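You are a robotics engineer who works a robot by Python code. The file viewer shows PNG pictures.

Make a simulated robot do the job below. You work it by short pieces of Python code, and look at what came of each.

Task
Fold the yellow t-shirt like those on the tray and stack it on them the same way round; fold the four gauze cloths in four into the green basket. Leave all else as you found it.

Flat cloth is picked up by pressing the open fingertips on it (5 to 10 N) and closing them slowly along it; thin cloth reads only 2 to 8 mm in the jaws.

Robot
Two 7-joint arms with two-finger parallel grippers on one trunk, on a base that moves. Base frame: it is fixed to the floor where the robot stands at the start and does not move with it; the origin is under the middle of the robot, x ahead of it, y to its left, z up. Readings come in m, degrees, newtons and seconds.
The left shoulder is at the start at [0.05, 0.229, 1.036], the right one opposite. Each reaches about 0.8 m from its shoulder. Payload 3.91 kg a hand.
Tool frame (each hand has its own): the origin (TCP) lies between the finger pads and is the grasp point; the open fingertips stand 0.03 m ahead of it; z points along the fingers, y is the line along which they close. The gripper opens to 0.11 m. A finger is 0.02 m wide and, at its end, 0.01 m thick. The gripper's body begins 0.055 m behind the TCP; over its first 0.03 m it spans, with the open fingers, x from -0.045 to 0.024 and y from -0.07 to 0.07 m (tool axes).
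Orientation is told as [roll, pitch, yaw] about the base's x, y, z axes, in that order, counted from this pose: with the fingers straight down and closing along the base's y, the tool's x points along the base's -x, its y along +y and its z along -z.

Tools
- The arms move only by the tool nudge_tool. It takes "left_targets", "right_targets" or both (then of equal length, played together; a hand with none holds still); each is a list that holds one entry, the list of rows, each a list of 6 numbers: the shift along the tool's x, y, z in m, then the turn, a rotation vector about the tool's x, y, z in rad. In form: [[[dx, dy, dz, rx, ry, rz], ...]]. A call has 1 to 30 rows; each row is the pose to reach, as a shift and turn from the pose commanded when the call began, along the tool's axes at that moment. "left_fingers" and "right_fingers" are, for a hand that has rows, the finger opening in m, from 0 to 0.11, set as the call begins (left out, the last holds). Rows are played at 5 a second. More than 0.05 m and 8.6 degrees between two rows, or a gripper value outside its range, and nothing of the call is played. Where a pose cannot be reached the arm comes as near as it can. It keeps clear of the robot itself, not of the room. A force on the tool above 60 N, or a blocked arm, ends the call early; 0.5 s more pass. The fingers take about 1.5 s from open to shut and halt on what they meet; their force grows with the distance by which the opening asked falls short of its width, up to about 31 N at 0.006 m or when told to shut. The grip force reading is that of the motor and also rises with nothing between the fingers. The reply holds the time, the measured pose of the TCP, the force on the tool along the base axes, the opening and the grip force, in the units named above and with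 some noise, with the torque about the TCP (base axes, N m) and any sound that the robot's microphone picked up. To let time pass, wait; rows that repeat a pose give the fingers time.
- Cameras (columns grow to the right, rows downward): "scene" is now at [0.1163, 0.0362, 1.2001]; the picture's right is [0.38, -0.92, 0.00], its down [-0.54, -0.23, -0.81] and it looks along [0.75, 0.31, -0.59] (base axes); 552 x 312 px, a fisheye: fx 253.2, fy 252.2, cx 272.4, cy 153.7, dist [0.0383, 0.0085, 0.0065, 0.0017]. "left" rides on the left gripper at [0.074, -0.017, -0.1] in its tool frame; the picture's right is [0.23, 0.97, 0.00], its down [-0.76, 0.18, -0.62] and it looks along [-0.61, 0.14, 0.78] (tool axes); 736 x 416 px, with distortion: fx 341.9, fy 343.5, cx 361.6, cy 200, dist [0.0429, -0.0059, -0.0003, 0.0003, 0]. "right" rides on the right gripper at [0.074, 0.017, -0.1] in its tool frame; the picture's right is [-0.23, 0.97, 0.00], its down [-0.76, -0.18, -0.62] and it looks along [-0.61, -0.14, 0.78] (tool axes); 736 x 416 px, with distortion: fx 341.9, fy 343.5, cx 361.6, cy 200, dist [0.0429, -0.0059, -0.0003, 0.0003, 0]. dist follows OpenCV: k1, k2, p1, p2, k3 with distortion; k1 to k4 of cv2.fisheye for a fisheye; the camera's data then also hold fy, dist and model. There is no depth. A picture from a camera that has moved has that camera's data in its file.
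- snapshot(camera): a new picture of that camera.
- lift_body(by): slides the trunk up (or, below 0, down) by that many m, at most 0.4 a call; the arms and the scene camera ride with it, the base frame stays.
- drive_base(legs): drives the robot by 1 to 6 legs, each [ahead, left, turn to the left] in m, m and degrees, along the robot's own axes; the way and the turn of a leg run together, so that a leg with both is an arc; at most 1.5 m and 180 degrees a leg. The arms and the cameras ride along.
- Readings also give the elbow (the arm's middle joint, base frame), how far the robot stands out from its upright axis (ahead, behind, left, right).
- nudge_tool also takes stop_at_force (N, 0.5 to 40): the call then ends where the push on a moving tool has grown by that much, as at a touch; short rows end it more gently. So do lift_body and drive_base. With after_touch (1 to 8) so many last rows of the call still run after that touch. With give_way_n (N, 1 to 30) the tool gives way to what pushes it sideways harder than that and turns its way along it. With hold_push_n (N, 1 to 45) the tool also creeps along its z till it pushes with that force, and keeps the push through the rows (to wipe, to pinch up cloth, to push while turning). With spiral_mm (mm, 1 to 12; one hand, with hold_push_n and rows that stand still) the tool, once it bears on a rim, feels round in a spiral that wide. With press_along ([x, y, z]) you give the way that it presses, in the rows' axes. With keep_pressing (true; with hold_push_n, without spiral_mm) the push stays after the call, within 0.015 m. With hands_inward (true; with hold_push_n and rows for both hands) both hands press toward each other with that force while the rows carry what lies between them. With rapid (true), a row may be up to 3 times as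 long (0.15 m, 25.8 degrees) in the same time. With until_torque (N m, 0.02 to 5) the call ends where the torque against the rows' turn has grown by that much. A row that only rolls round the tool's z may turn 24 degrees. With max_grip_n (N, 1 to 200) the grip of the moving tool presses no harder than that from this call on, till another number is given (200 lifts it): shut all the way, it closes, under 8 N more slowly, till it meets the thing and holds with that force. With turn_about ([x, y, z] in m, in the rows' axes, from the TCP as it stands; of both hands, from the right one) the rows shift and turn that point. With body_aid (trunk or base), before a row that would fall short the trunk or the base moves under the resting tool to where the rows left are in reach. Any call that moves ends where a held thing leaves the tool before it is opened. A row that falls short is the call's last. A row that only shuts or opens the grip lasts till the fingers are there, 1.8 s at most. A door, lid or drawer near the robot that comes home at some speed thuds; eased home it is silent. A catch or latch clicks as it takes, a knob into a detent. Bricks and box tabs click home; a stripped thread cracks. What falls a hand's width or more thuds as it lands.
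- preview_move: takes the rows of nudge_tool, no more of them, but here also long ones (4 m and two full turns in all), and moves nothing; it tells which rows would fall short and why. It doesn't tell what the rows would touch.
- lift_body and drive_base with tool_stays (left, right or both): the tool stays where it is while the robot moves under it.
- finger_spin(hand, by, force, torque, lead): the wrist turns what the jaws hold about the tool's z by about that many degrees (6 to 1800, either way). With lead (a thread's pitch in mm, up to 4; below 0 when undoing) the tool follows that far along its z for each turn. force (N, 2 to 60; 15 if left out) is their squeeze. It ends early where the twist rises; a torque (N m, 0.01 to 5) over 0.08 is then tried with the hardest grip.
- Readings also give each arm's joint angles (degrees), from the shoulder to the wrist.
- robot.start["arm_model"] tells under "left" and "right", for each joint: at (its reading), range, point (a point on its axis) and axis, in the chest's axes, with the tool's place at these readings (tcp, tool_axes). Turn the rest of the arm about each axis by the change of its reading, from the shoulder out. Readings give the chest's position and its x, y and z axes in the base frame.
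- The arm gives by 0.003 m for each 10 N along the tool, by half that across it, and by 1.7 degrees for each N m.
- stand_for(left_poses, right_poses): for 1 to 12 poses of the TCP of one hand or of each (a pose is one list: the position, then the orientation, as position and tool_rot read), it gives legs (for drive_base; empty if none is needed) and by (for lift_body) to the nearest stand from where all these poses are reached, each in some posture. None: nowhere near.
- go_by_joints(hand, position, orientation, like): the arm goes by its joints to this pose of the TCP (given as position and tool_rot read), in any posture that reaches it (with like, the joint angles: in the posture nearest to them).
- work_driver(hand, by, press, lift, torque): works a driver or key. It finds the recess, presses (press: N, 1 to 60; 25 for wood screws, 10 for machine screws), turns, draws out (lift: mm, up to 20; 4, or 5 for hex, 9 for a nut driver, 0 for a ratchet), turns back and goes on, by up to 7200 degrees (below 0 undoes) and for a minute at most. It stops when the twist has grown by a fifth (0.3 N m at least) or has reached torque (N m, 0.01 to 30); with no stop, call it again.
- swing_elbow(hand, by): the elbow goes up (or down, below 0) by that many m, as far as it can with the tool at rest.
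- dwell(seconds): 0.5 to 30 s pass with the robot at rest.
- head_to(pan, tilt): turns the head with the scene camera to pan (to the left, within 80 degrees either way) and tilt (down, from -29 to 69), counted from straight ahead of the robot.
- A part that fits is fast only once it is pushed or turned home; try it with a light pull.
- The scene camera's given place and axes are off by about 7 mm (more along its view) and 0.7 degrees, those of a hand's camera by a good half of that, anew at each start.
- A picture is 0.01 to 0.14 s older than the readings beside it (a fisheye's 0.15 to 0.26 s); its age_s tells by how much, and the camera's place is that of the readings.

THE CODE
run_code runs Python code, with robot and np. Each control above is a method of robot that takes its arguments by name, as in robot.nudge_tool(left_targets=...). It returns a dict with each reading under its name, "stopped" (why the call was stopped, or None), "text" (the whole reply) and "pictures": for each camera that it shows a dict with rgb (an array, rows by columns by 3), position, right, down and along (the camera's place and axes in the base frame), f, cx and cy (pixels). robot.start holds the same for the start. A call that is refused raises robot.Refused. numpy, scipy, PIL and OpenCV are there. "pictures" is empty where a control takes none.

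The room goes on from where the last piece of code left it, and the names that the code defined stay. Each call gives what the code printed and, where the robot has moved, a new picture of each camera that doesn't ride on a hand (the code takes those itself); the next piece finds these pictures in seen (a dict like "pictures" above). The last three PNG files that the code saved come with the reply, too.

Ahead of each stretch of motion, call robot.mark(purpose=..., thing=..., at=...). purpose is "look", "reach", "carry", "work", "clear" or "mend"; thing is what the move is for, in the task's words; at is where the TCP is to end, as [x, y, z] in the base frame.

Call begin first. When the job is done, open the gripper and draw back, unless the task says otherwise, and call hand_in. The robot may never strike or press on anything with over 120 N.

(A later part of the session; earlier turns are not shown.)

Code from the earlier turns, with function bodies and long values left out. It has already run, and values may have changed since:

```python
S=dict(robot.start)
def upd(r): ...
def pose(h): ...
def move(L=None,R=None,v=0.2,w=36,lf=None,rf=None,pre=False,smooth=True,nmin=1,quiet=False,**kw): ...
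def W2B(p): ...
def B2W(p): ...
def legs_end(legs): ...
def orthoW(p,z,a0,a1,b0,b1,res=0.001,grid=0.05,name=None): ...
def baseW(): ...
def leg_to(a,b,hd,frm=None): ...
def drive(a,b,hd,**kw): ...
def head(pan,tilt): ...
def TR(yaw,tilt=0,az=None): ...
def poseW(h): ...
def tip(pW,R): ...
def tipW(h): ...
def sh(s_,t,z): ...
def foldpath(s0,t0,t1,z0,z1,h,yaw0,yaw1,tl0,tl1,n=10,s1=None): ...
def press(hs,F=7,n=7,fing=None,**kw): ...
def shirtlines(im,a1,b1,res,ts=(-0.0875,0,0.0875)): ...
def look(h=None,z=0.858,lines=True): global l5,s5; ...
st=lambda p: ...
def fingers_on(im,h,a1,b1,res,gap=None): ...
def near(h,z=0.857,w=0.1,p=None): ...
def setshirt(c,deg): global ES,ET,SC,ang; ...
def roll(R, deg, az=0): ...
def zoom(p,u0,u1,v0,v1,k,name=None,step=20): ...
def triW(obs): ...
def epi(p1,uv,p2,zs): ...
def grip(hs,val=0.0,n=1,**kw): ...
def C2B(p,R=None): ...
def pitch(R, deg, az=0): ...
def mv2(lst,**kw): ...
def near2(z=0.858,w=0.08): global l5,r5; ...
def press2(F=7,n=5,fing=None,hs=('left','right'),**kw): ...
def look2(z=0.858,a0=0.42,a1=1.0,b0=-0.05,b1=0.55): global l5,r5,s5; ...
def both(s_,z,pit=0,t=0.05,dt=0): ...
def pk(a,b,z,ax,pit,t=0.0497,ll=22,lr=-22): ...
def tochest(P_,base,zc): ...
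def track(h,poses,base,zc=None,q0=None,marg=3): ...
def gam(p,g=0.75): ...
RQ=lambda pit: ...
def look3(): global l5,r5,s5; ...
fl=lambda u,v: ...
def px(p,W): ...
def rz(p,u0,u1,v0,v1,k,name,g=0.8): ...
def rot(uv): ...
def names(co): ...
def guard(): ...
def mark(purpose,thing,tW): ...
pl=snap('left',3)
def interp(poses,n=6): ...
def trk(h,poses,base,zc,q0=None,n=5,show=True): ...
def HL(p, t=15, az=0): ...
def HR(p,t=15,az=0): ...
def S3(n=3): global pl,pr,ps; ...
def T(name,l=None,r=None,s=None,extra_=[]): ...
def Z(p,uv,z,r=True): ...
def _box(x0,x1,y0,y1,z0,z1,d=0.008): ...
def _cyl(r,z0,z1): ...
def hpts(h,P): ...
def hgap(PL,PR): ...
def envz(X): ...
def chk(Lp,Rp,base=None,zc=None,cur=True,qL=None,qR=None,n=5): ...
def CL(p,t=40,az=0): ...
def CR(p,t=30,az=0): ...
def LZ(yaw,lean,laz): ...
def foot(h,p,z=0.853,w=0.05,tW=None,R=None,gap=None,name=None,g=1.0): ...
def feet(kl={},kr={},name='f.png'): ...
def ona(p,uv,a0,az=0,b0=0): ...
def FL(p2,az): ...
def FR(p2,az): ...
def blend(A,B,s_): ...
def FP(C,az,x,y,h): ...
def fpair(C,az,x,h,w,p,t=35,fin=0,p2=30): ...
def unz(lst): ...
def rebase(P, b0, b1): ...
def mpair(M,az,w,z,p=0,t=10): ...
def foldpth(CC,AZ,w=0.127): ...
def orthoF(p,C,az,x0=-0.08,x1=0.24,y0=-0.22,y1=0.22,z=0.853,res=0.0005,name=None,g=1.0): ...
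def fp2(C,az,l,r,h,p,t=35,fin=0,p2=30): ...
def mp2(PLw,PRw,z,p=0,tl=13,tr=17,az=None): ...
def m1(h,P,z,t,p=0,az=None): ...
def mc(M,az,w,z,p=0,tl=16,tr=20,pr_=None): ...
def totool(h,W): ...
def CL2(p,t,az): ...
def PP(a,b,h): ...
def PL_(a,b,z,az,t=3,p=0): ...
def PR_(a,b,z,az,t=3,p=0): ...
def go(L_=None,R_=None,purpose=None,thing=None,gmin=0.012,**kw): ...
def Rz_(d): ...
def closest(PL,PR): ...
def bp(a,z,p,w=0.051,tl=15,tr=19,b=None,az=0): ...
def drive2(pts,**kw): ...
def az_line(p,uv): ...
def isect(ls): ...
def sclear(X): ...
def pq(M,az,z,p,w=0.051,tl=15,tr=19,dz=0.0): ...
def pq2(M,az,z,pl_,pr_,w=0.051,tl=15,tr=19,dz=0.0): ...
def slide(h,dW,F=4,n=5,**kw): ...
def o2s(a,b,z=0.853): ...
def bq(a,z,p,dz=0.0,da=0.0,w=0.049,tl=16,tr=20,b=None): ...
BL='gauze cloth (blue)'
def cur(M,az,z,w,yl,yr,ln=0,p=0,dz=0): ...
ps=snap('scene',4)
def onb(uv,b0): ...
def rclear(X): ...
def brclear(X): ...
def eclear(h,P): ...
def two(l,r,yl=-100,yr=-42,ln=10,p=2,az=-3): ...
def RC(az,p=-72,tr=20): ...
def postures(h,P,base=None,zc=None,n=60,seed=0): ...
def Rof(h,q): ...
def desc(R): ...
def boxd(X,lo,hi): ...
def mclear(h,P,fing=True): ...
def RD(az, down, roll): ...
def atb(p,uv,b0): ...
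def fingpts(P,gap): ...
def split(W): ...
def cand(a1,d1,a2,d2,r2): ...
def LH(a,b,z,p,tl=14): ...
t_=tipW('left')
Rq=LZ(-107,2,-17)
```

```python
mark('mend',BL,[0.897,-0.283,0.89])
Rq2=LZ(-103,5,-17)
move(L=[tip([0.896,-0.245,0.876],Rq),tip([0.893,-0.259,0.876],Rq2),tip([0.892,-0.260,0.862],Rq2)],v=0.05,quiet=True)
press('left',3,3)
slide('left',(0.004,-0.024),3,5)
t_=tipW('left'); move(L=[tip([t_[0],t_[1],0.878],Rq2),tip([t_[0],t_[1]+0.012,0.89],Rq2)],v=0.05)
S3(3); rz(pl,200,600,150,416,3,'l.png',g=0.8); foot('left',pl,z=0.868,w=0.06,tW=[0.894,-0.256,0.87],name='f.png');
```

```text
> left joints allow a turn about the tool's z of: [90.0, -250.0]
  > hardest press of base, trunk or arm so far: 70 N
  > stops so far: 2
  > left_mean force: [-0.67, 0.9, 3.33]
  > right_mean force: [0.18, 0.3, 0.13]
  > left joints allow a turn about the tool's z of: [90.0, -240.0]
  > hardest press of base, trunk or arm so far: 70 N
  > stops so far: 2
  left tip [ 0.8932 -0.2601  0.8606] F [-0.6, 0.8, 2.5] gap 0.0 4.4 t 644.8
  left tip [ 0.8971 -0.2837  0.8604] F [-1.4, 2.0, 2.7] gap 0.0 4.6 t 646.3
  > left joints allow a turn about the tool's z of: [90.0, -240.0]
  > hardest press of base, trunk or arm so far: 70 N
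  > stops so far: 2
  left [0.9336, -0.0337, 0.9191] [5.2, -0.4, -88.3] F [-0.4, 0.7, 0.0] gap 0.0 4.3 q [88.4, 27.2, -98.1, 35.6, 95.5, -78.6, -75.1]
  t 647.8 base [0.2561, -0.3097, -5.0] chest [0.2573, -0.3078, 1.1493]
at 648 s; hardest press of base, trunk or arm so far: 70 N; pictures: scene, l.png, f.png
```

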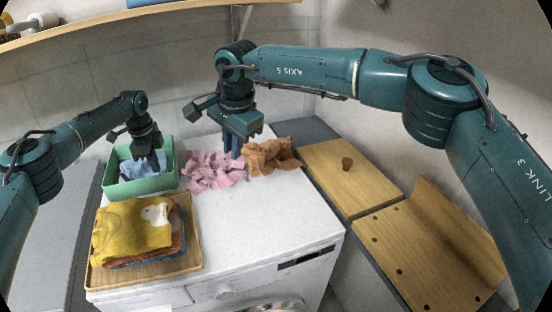

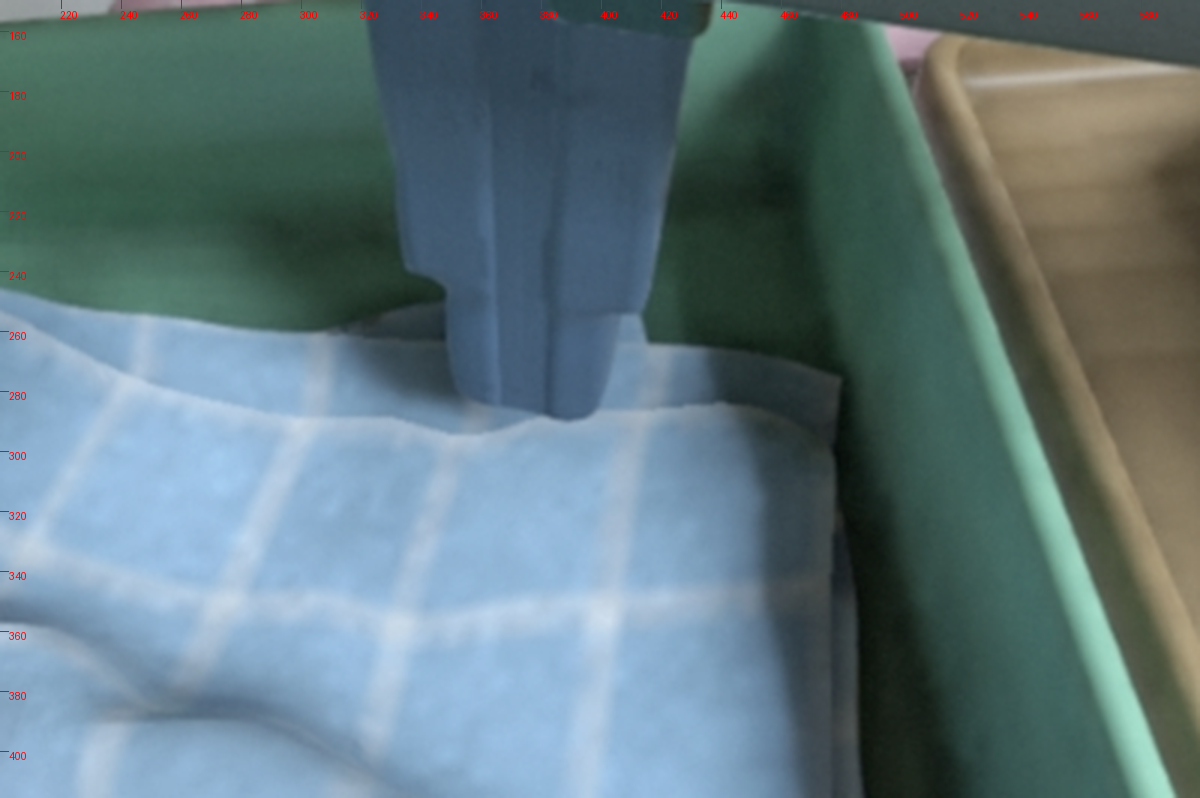

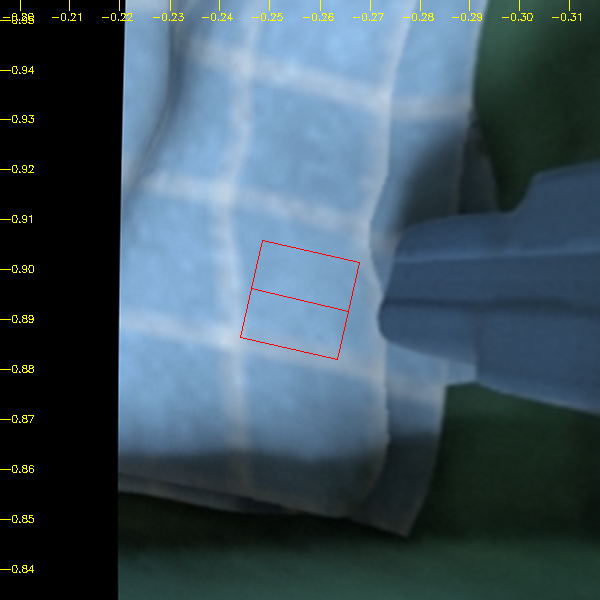

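```python
ok=go([tip([0.897,-0.255,0.925],LZ(-103,7,-10)),tip([0.900,-0.18,0.95],LZ(-103,8,-10))],None,'mend',BL,v=0.1,lf=0.03)
S3(3); rz(pl,150,650,150,416,3,'l.png',g=0.8); zoom(ps,95,185,130,205,10,'s.png',step=10)
```

```text
min gap 0.151 env 0.058 elbR b -0.66
preview 8 rows: every row is in reach
  > left joints allow a turn about the tool's z of: [90.0, -250.0]
  > hardest press of base, trunk or arm so far: 70 N
  > stops so far: 2
  left [0.9122, 0.0555, 0.9792] [7.7, 0.3, -88.3] F [-0.4, 0.7, 0.3] gap 0.0299 0.0 q [94.9, 41.5, -97.9, 46.4, 94.0, -81.7, -78.5]
  t 649.7 base [0.2561, -0.3097, -5.0] chest [0.2575, -0.3078, 1.1515]
at 650 s; hardest press of base, trunk or arm so far: 70 N; pictures: scene, l.png, s.png
```

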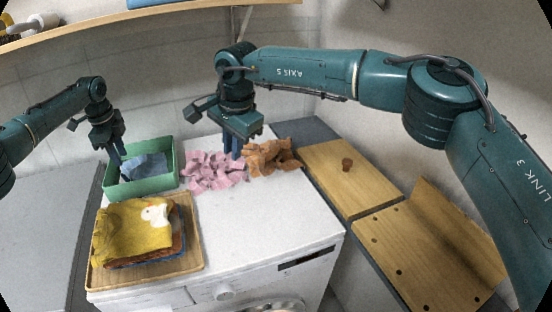

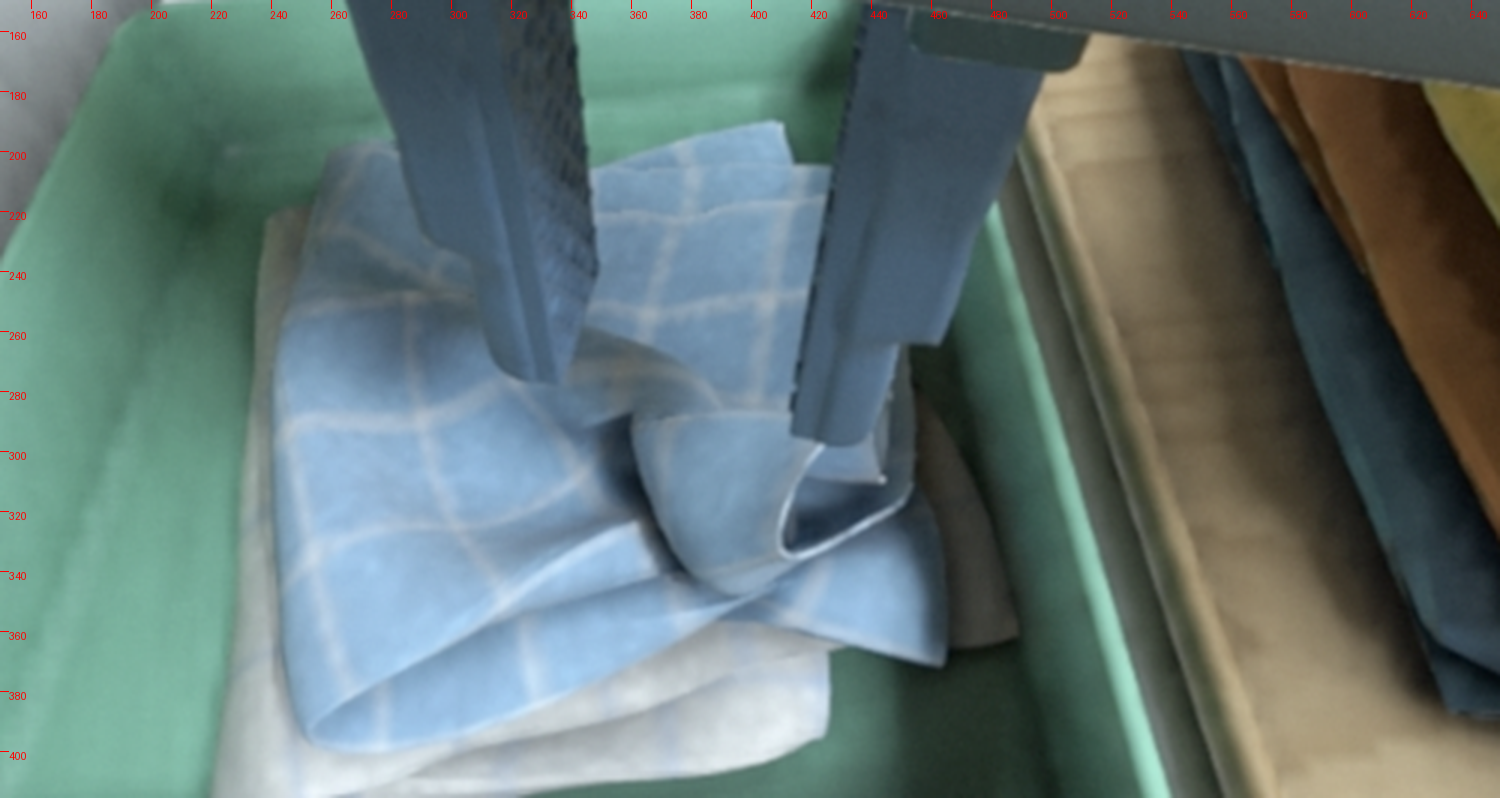

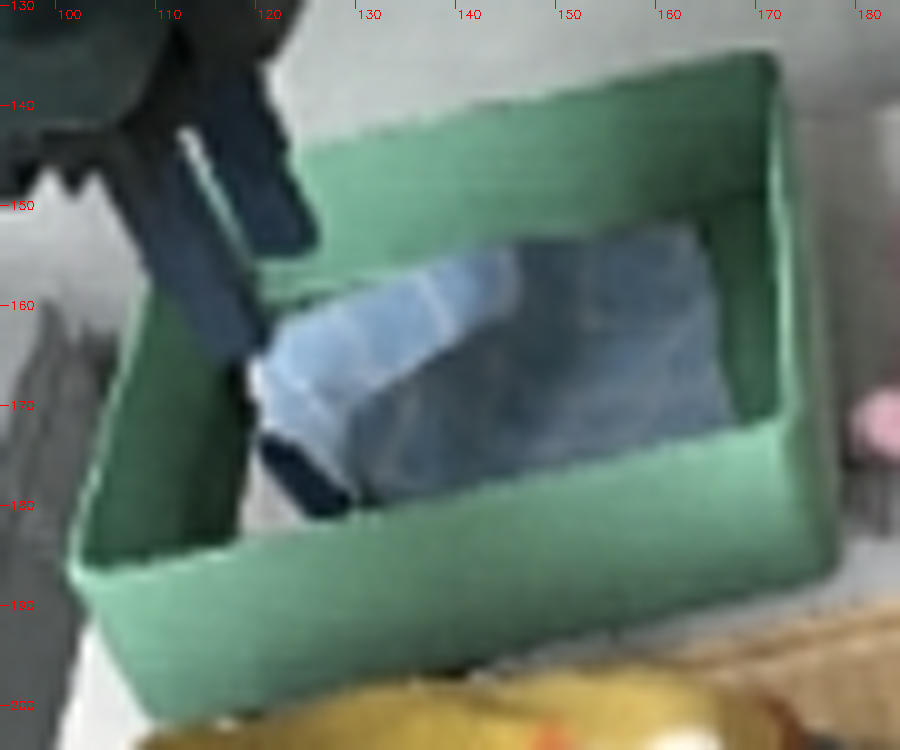

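```python
T('tip',l=(411,335),s=(120.7,172.2)); T('near lip',l=(453,315),s=(126,181)); T('far lip',l=(423,298),s=(129,178))
for nm,uv,z in[('bottom L corner',(464,371),0.866),('fold L',(253,395),0.872),('pleat end',(362,323),0.872),('white c',(488,361),0.858),('bottom R',(409,190),0.866),('fold R',(260,200),0.878)]: print(nm,Z(pl,uv,z))
rz(pl,330,490,250,390,7,'l.png',g=0.7)
```

```text
tip [ 0.8885 -0.1677  0.9112] [0.0046, 0.0046]
near lip [ 0.8648 -0.1823  0.8956] [0.0034, 0.0034]
far lip [ 0.8788 -0.1913  0.8949] [0.0012, 0.0012]
bottom L corner [ 0.8589 -0.1593  0.866 ]
fold L [ 0.978  -0.1494  0.872 ]
pleat end [ 0.9168 -0.1872  0.872 ]
white c [ 0.8433 -0.1666  0.858 ]
bottom R [ 0.8802 -0.3033  0.866 ]
fold R [ 1.005  -0.2957  0.878 ]
at 650 s; hardest press of base, trunk or arm so far: 70 N; pictures: l.png
```

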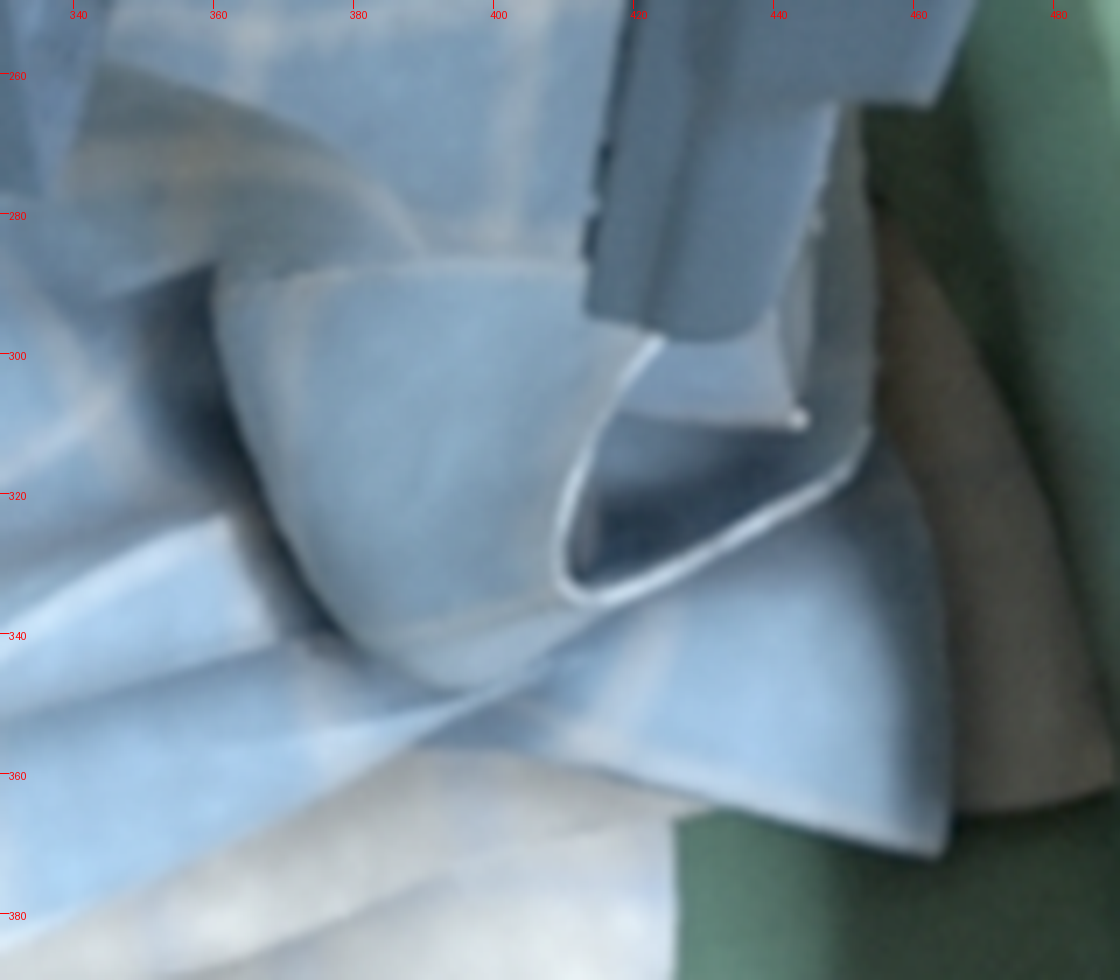

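```python
Rs=LZ(-92,16,-2); Re=LZ(-92,27,-2)
path=[tip([0.935,-0.19,0.925],Rs),tip([0.938,-0.19,0.865],Rs),tip([0.955,-0.184,0.861],LZ(-92,22,-2)),tip([0.973,-0.178,0.861],Re),tip([0.968,-0.178,0.90],Re)]
chk(path,[pose('right')]*5); print(move(L=path,pre=True)['text'][:200])
```

```text
0 L 0.000 [95, 41, -98, 45, 94, -82, -79] R 0.000 [105, -5, -105, 55, -73, 73, -83] elbR b -0.66 z 1.23 elbL z 1.17 gap 0.208 env 0.080 0.137
1 L 0.000 [92, 39, -99, 43, 90, -71, -67] R 0.000 [105, -5, -105, 55, -73, 73, -83] elbR b -0.66 z 1.23 elbL z 1.16 gap 0.207 env 0.076 0.137
2 L 0.000 [85, 36, -99, 38, 91, -65, -69] R 0.000 [105, -5, -105, 55, -73, 73, -83] elbR b -0.66 z 1.23 elbL z 1.13 gap 0.210 env 0.016 0.137
3 L 0.000 [84, 38, -99, 40, 88, -58, -67] R 0.000 [105, -5, -105, 55, -73, 73, -83] elbR b -0.66 z 1.23 elbL z 1.12 gap 0.210 env 0.005 0.137
4 L 0.000 [83, 38, -99, 39, 86, -52, -66] R 0.000 [105, -5, -105, 55, -73, 73, -83] elbR b -0.66 z 1.23 elbL z 1.12 gap 0.212 env 0.010 0.137
5 L 0.000 [88, 41, -100, 46, 85, -56, -64] R 0.000 [105, -5, -105, 55, -73, 73, -83] elbR b -0.66 z 1.23 elbL z 1.12 gap 0.211 env 0.028 0.137
preview 7 rows: every row is in reach
every row is in reach
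at 650 s; hardest press of base, trunk or arm so far: 70 N; pictures: scene
```

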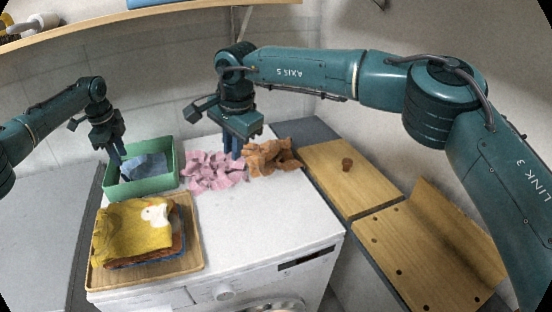

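```python
Rs=LZ(-92,20,-2)
print(move(L=[tip([0.975,-0.179,0.862],Rs)],pre=True)['text'][:100], eclear('left',tip([0.944,-0.19,0.863],Rs)))
ok=go([tip([0.935,-0.188,0.935],Rs),tip([0.945,-0.19,0.895],Rs),tip([0.944,-0.19,0.867],Rs)],None,'mend',BL,v=0.08,lf=0.0)
if ok:
    press('left',3,4); slide('left',(0.031,0.011),3,6)
    t_=tipW('left'); go([tip([t_[0]-0.004,t_[1],0.89],LZ(-92,22,-2)),tip([0.93,-0.18,0.955],LZ(-98,16,-5))],None,'mend',BL,v=0.08,lf=0.0)
S3(3); rz(pl,150,650,150,416,3,'l.png',g=0.8); zoom(ps,95,185,130,205,10,'s.png',step=10)
```

```text
preview 4 rows: every row is in reach
every row is in reach 0.007932462734005274
min gap 0.204 env 0.012 elbR b -0.66
preview 8 rows: every row is in reach
  > left joints allow a turn about the tool's z of: [100.0, -230.0]
  > hardest press of base, trunk or arm so far: 70 N
  > stops so far: 2
  left [0.9517, 0.0551, 0.8958] [20.2, 0.0, -76.8] F [-0.5, 0.7, 0.5] gap 0.0 24.7 q [86.7, 39.0, -101.2, 44.8, 88.6, -60.6, -63.4]
  t 651.7 base [0.2561, -0.3097, -5.0] chest [0.2575, -0.3079, 1.1477]
  > left_mean force: [-0.43, 0.8, 0.71]
  > right_mean force: [0.12, 0.34, 0.49]
  > left joints allow a turn about the tool's z of: [100.0, -230.0]
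  > hardest press of base, trunk or arm so far: 70 N
  > stops so far: 2
  left tip [ 0.9444 -0.19    0.8636] F [-0.5, 0.8, 1.0] gap 0.0 24.6 t 652.8
  left tip [ 0.9745 -0.1795  0.8614] F [-1.5, 0.3, 2.7] gap 0.0 24.1 t 654.5
min gap 0.211 env 0.047 elbR b -0.66
preview 8 rows: every row is in reach
  > left joints allow a turn about the tool's z of: [100.0, -240.0]
  > hardest press of base, trunk or arm so far: 70 N
  > stops so far: 2
  left [0.9372, 0.063, 0.9838] [16.5, 1.2, -83.1] F [-0.4, 0.8, 0.0] gap 0.0 24.3 q [95.6, 42.1, -99.5, 47.9, 90.6, -73.3, -71.8]
  t 656.4 base [0.2561, -0.3097, -5.0] chest [0.2575, -0.3078, 1.1501]
at 656 s; hardest press of base, trunk or arm so far: 70 N; pictures: scene, l.png, s.png
```

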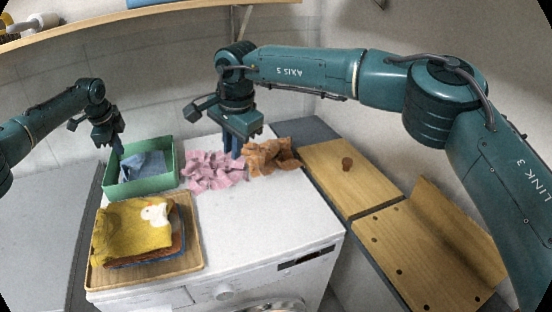

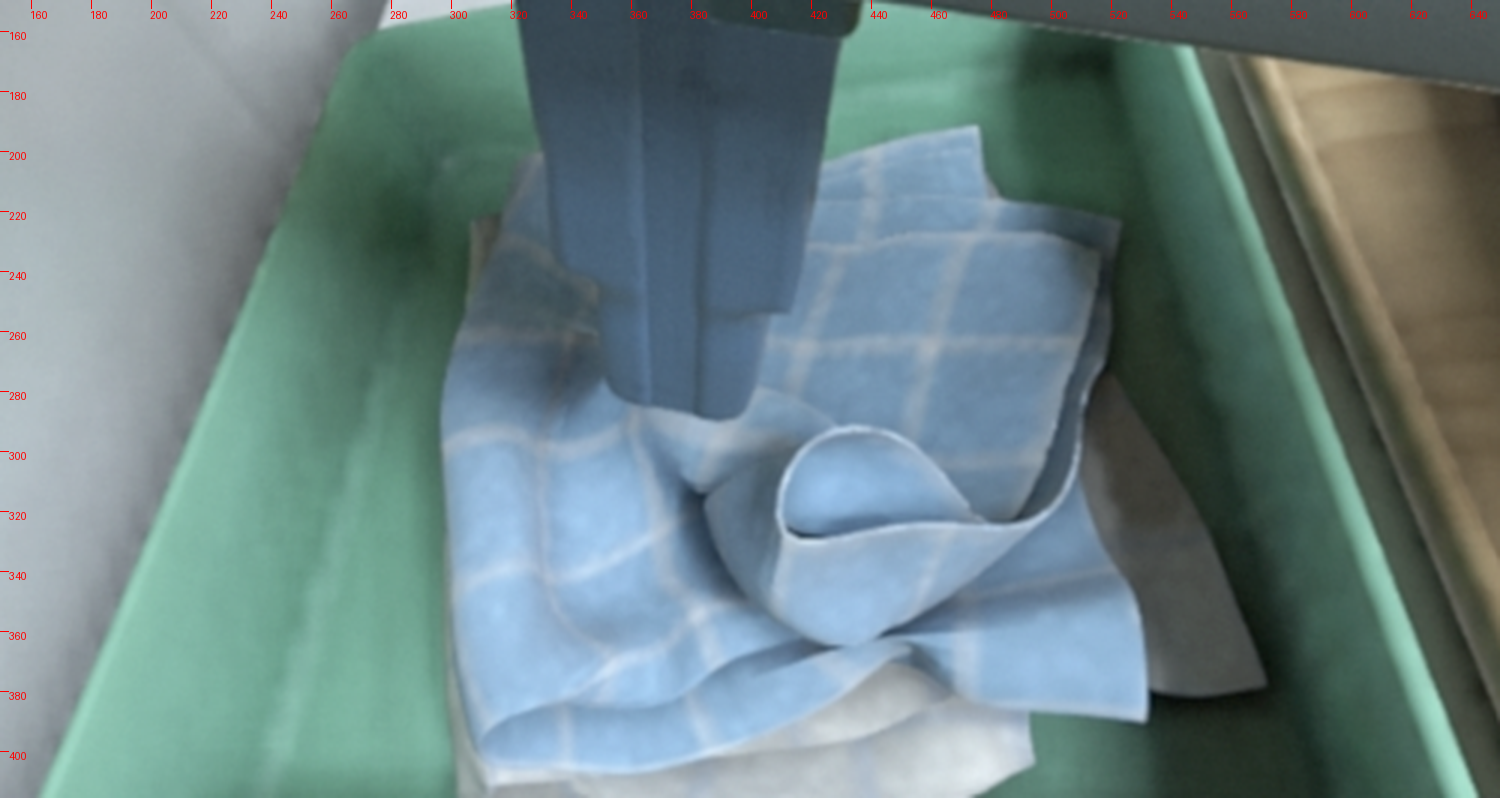

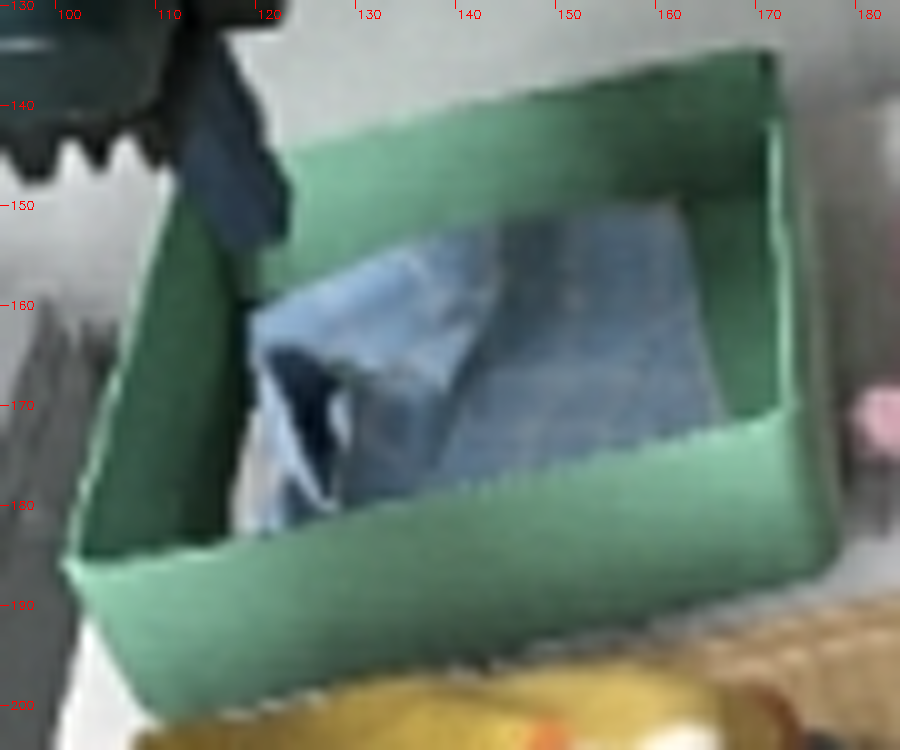

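```python
T('tip',l=(412,329),s=(121.3,164.6)); T('lip',l=(435,292),s=(129,167)); T('near',l=(488,324),s=(127.5,180))
for nm,uv,z in[('bottom L corner',(531,389),0.864),('fold L',(310,398),0.868),('cone base far',(385,315),0.875),('cone base L',(430,364),0.875),('bottom R',(475,192),0.864),('2nd',(522,223),0.866),('top',(515,236),0.868)]: print(nm,Z(pl,uv,z))
```

```text
tip [ 0.9224 -0.1687  0.9142] [0.0016, 0.0016]
lip [ 0.9118 -0.1918  0.9071] [0.002, 0.002]
near [ 0.8858 -0.1826  0.8829] [0.0006, 0.0006]
bottom L corner [ 0.8684 -0.155   0.864 ]
fold L [ 0.9924 -0.1459  0.868 ]
cone base far [ 0.9473 -0.1926  0.875 ]
cone base L [ 0.9191 -0.1632  0.875 ]
bottom R [ 0.8824 -0.2994  0.864 ]
2nd [ 0.8538 -0.262   0.866 ]
top [ 0.8604 -0.2499  0.868 ]
at 656 s; hardest press of base, trunk or arm so far: 70 N; pictures: none, as the robot has not moved
```

```python
Rs=LZ(-108,9,-5)
ok=go([tip([0.919,-0.174,0.935],Rs),tip([0.920,-0.173,0.899],Rs)],None,'mend',BL,v=0.05,lf=0.04)
S3(2); rz(pl,250,550,170,400,4,'l0.png',g=0.8)
grip('left',0.0,1,max_grip_n=10)
S3(2); rz(pl,250,550,170,400,4,'l.png',g=0.8)
```

```text
min gap 0.214 env 0.061 elbR b -0.66
preview 7 rows: every row is in reach
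  > left joints allow a turn about the tool's z of: [80.0, -260.0]
  > hardest press of base, trunk or arm so far: 70 N
  > stops so far: 2
  left [0.9284, 0.0656, 0.928] [8.6, 2.1, -93.3] F [-0.5, 0.6, 0.3] gap 0.04 0.0 q [88.9, 37.1, -97.3, 36.8, 93.6, -75.9, -88.6]
  t 658.2 base [0.2561, -0.3097, -5.0] chest [0.2576, -0.3079, 1.1501]
  left tip [ 0.9188 -0.1738  0.8983] F [-0.4, 0.8, 0.3] gap 0.0023 10.0 t 661.4
at 661 s; hardest press of base, trunk or arm so far: 70 N; pictures: scene, l0.png, l.png
```

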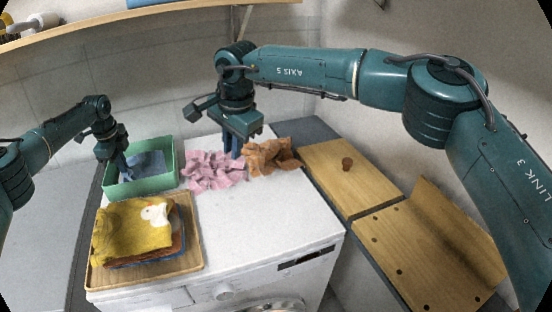

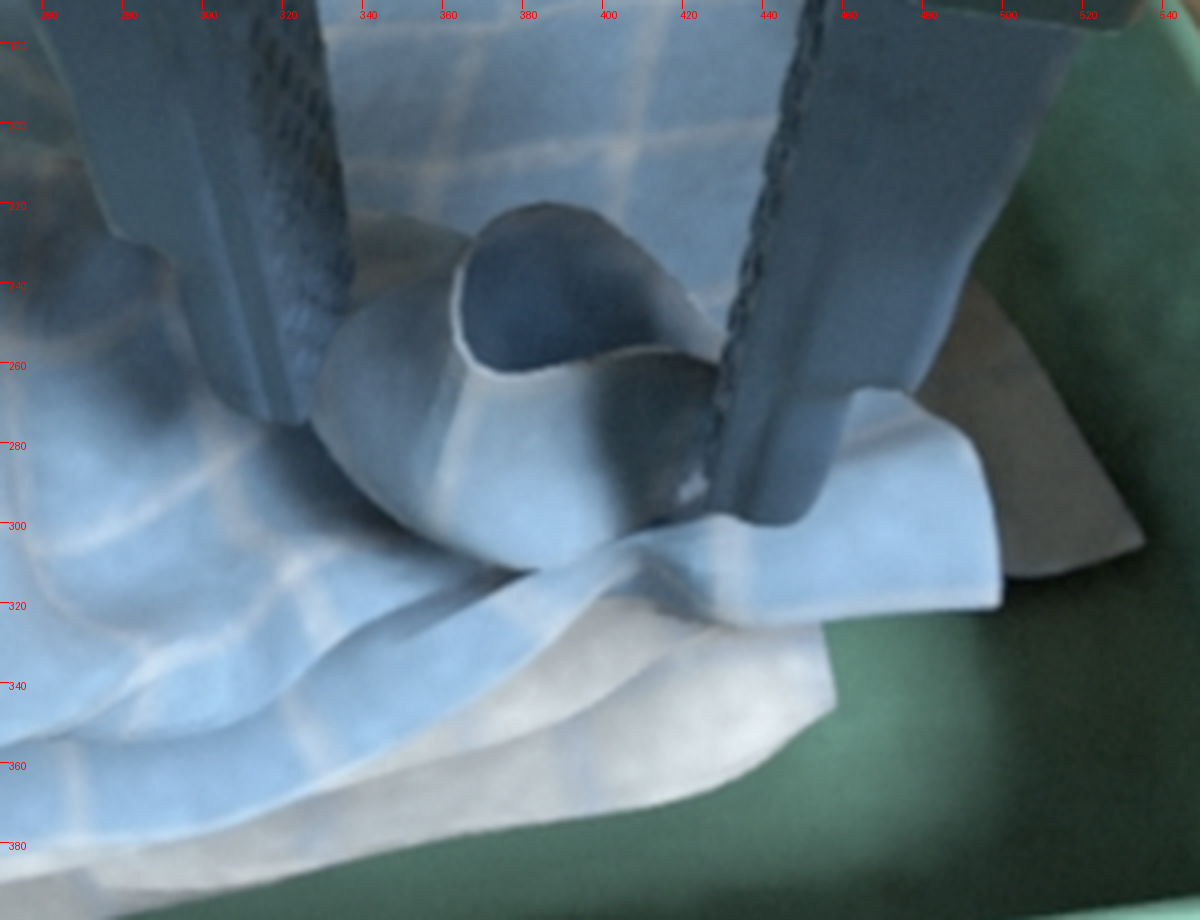

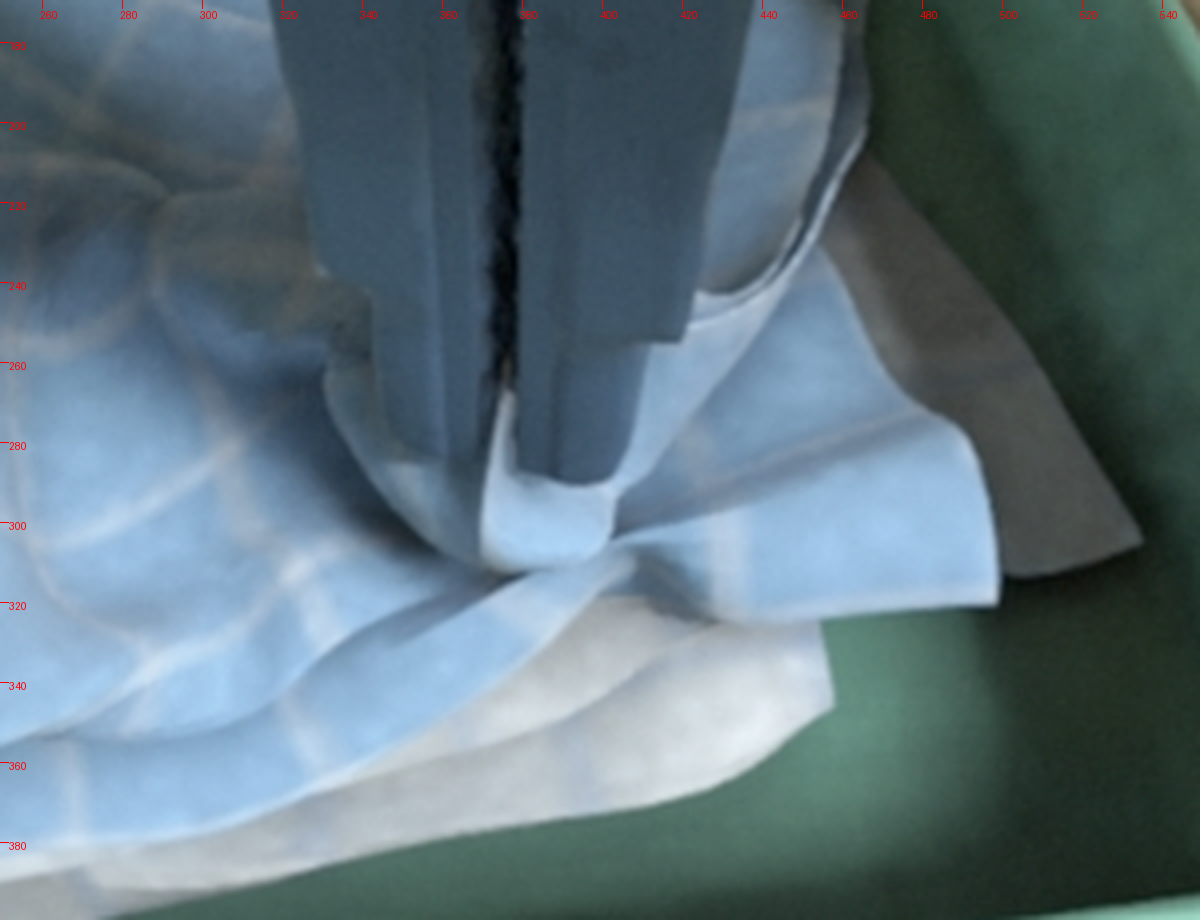

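```python
ok=go([tip([0.900,-0.163,0.912],LZ(-108,7,-5)),tip([0.878,-0.153,0.900],LZ(-108,3,-5)),tip([0.872,-0.150,0.878],LZ(-108,0,-5))],None,'mend',BL,v=0.05)
S3(3); rz(pl,100,600,130,416,3,'l.png',g=0.8); zoom(ps,95,185,130,205,10,'s.png',step=10)
```

```text
min gap 0.234 env 0.052 elbR b -0.66
preview 9 rows: every row is in reach
  > left joints allow a turn about the tool's z of: [80.0, -260.0]
  > hardest press of base, trunk or arm so far: 70 N
  > stops so far: 2
  left [0.8814, 0.0774, 0.9081] [0.1, -0.3, -93.3] F [-0.3, 0.8, 0.5] gap 0.0023 10.0 q [88.1, 42.8, -99.1, 44.4, 96.7, -81.7, -87.2]
  t 663.5 base [0.2561, -0.3097, -5.0] chest [0.2576, -0.3078, 1.1502]
at 664 s; hardest press of base, trunk or arm so far: 70 N; pictures: scene, l.png, s.png
```

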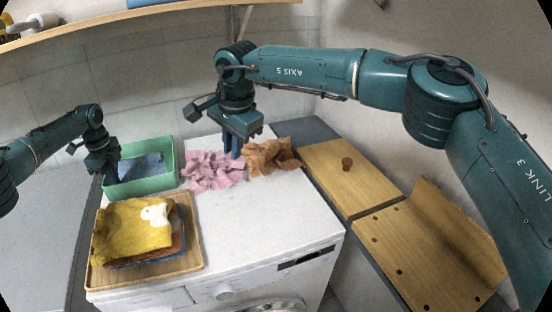

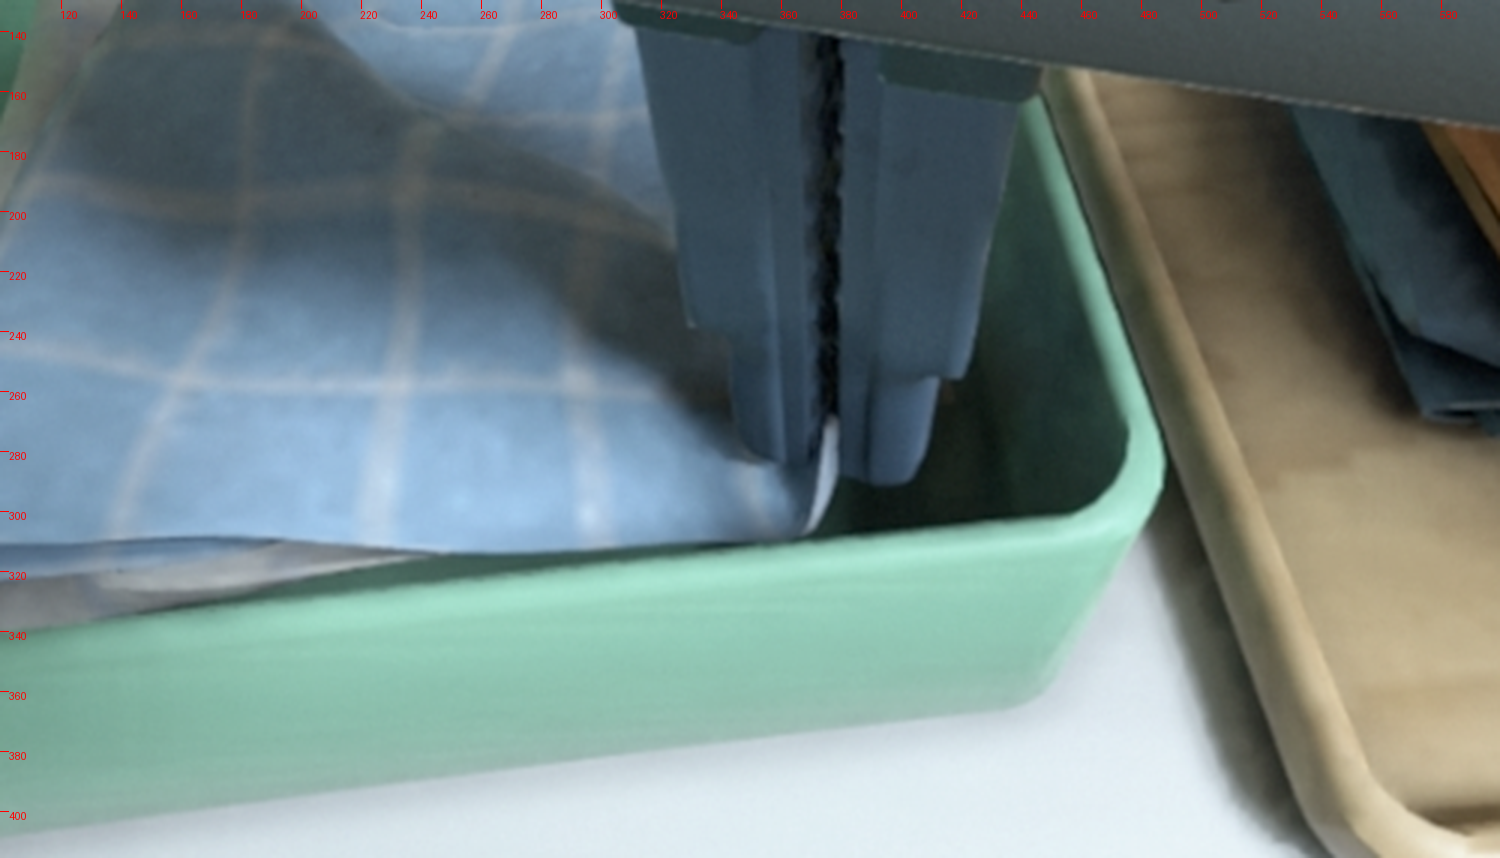

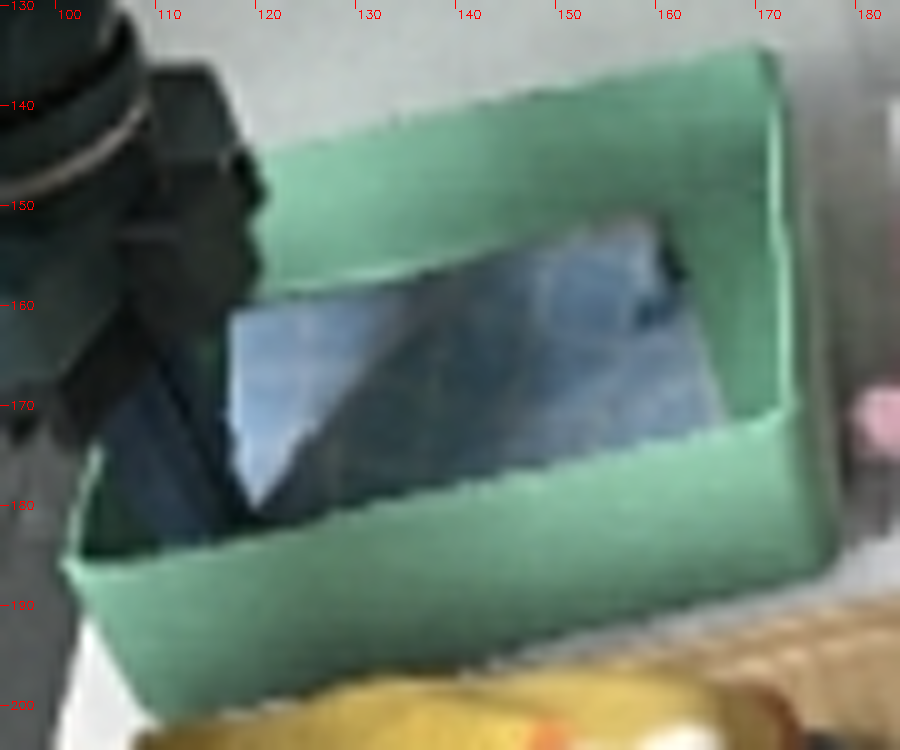

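```python
Ru=LZ(-104,0,-5)
mark('clear',BL,[0.885,-0.2,0.97])
move(L=[tip([0.876,-0.150,0.878],Ru),tip([0.876,-0.150,0.879],Ru)],lf=0.012,v=0.02,nmin=3,quiet=True)
ok=go([tip([0.874,-0.147,0.90],Ru),tip([0.875,-0.15,0.925],LZ(-102,2,-5)),tip([0.885,-0.195,0.945],LZ(-100,6,-5))],None,'clear',BL,v=0.06)
S3(3); rz(pl,150,650,150,416,3,'l.png',g=0.8); zoom(ps,95,185,130,205,10,'s.png',step=10); orthoW(pl,0.868,0.83,1.04,-0.34,-0.10,res=0.0003,grid=0.02,name='o.png');
```

```text
> left joints allow a turn about the tool's z of: [80.0, -250.0]
  > hardest press of base, trunk or arm so far: 70 N
  > stops so far: 2
min gap 0.185 env 0.053 elbR b -0.66
preview 10 rows: every row is in reach
  > left joints allow a turn about the tool's z of: [100.0, -240.0]
  > hardest press of base, trunk or arm so far: 70 N
  > stops so far: 2
  left [0.9029, 0.0367, 0.9751] [5.5, 0.4, -85.2] F [-0.4, 0.7, 0.2] gap 0.0122 0.1 q [95.3, 41.1, -98.9, 49.6, 94.5, -83.4, -72.0]
  t 666.9 base [0.2561, -0.3097, -5.0] chest [0.2576, -0.308, 1.1498]
at 667 s; hardest press of base, trunk or arm so far: 70 N; pictures: scene, l.png, s.png, o.png
```

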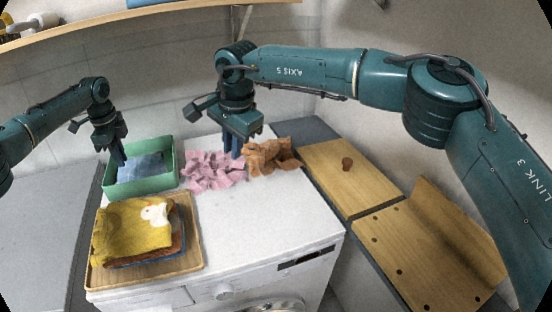

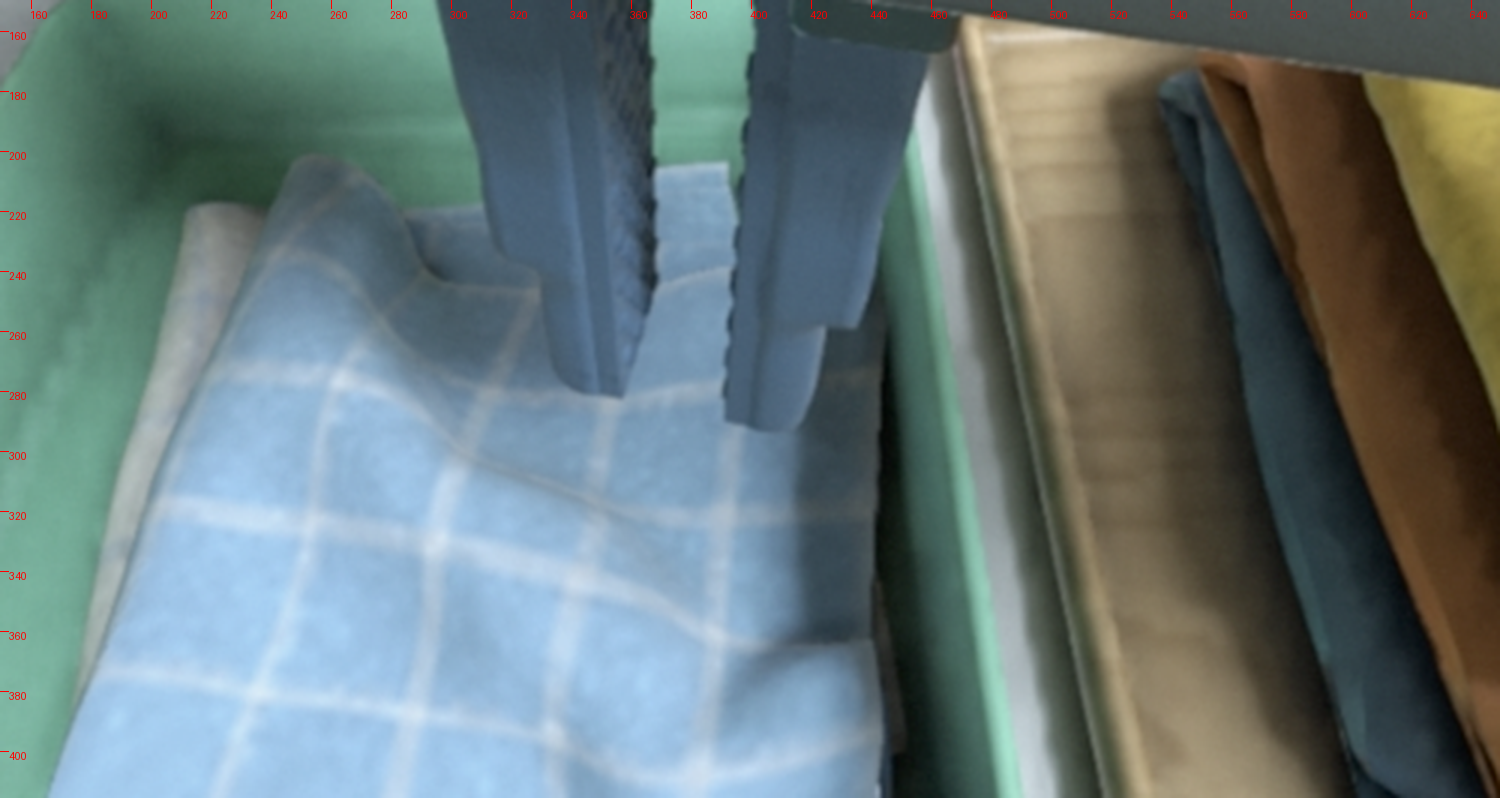

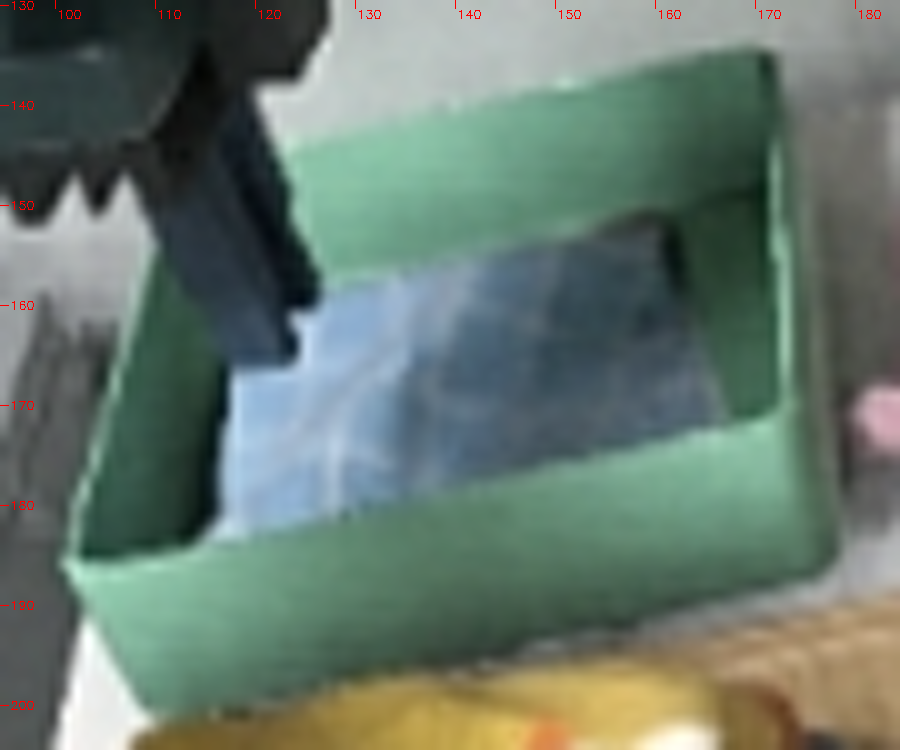

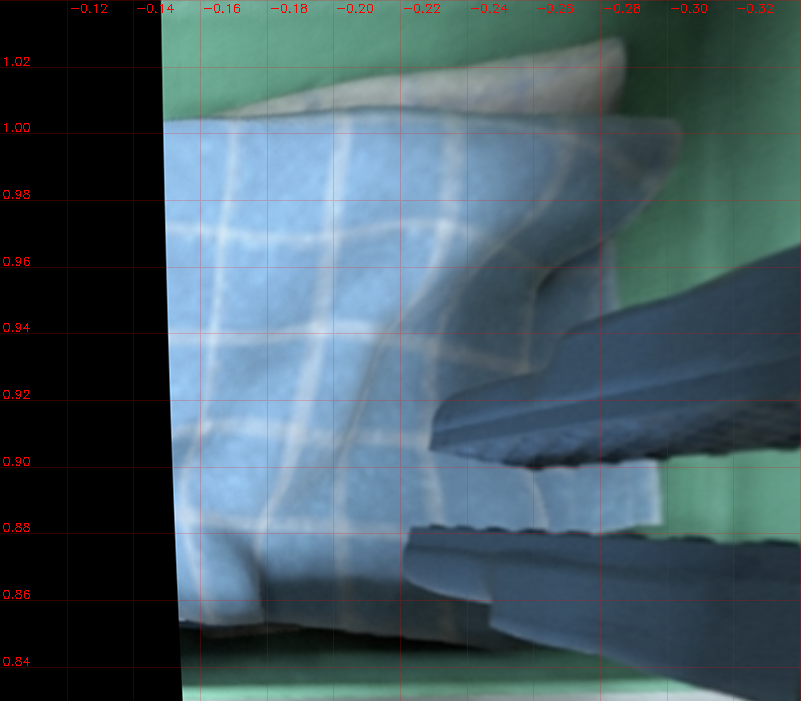

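```python
S3(6); rz(pl,260,460,185,290,7,'l.png',g=1.0); zoom(ps,135,180,140,185,18,'s.png',step=5)
```

```text
at 667 s; hardest press of base, trunk or arm so far: 70 N; pictures: l.png, s.png
```

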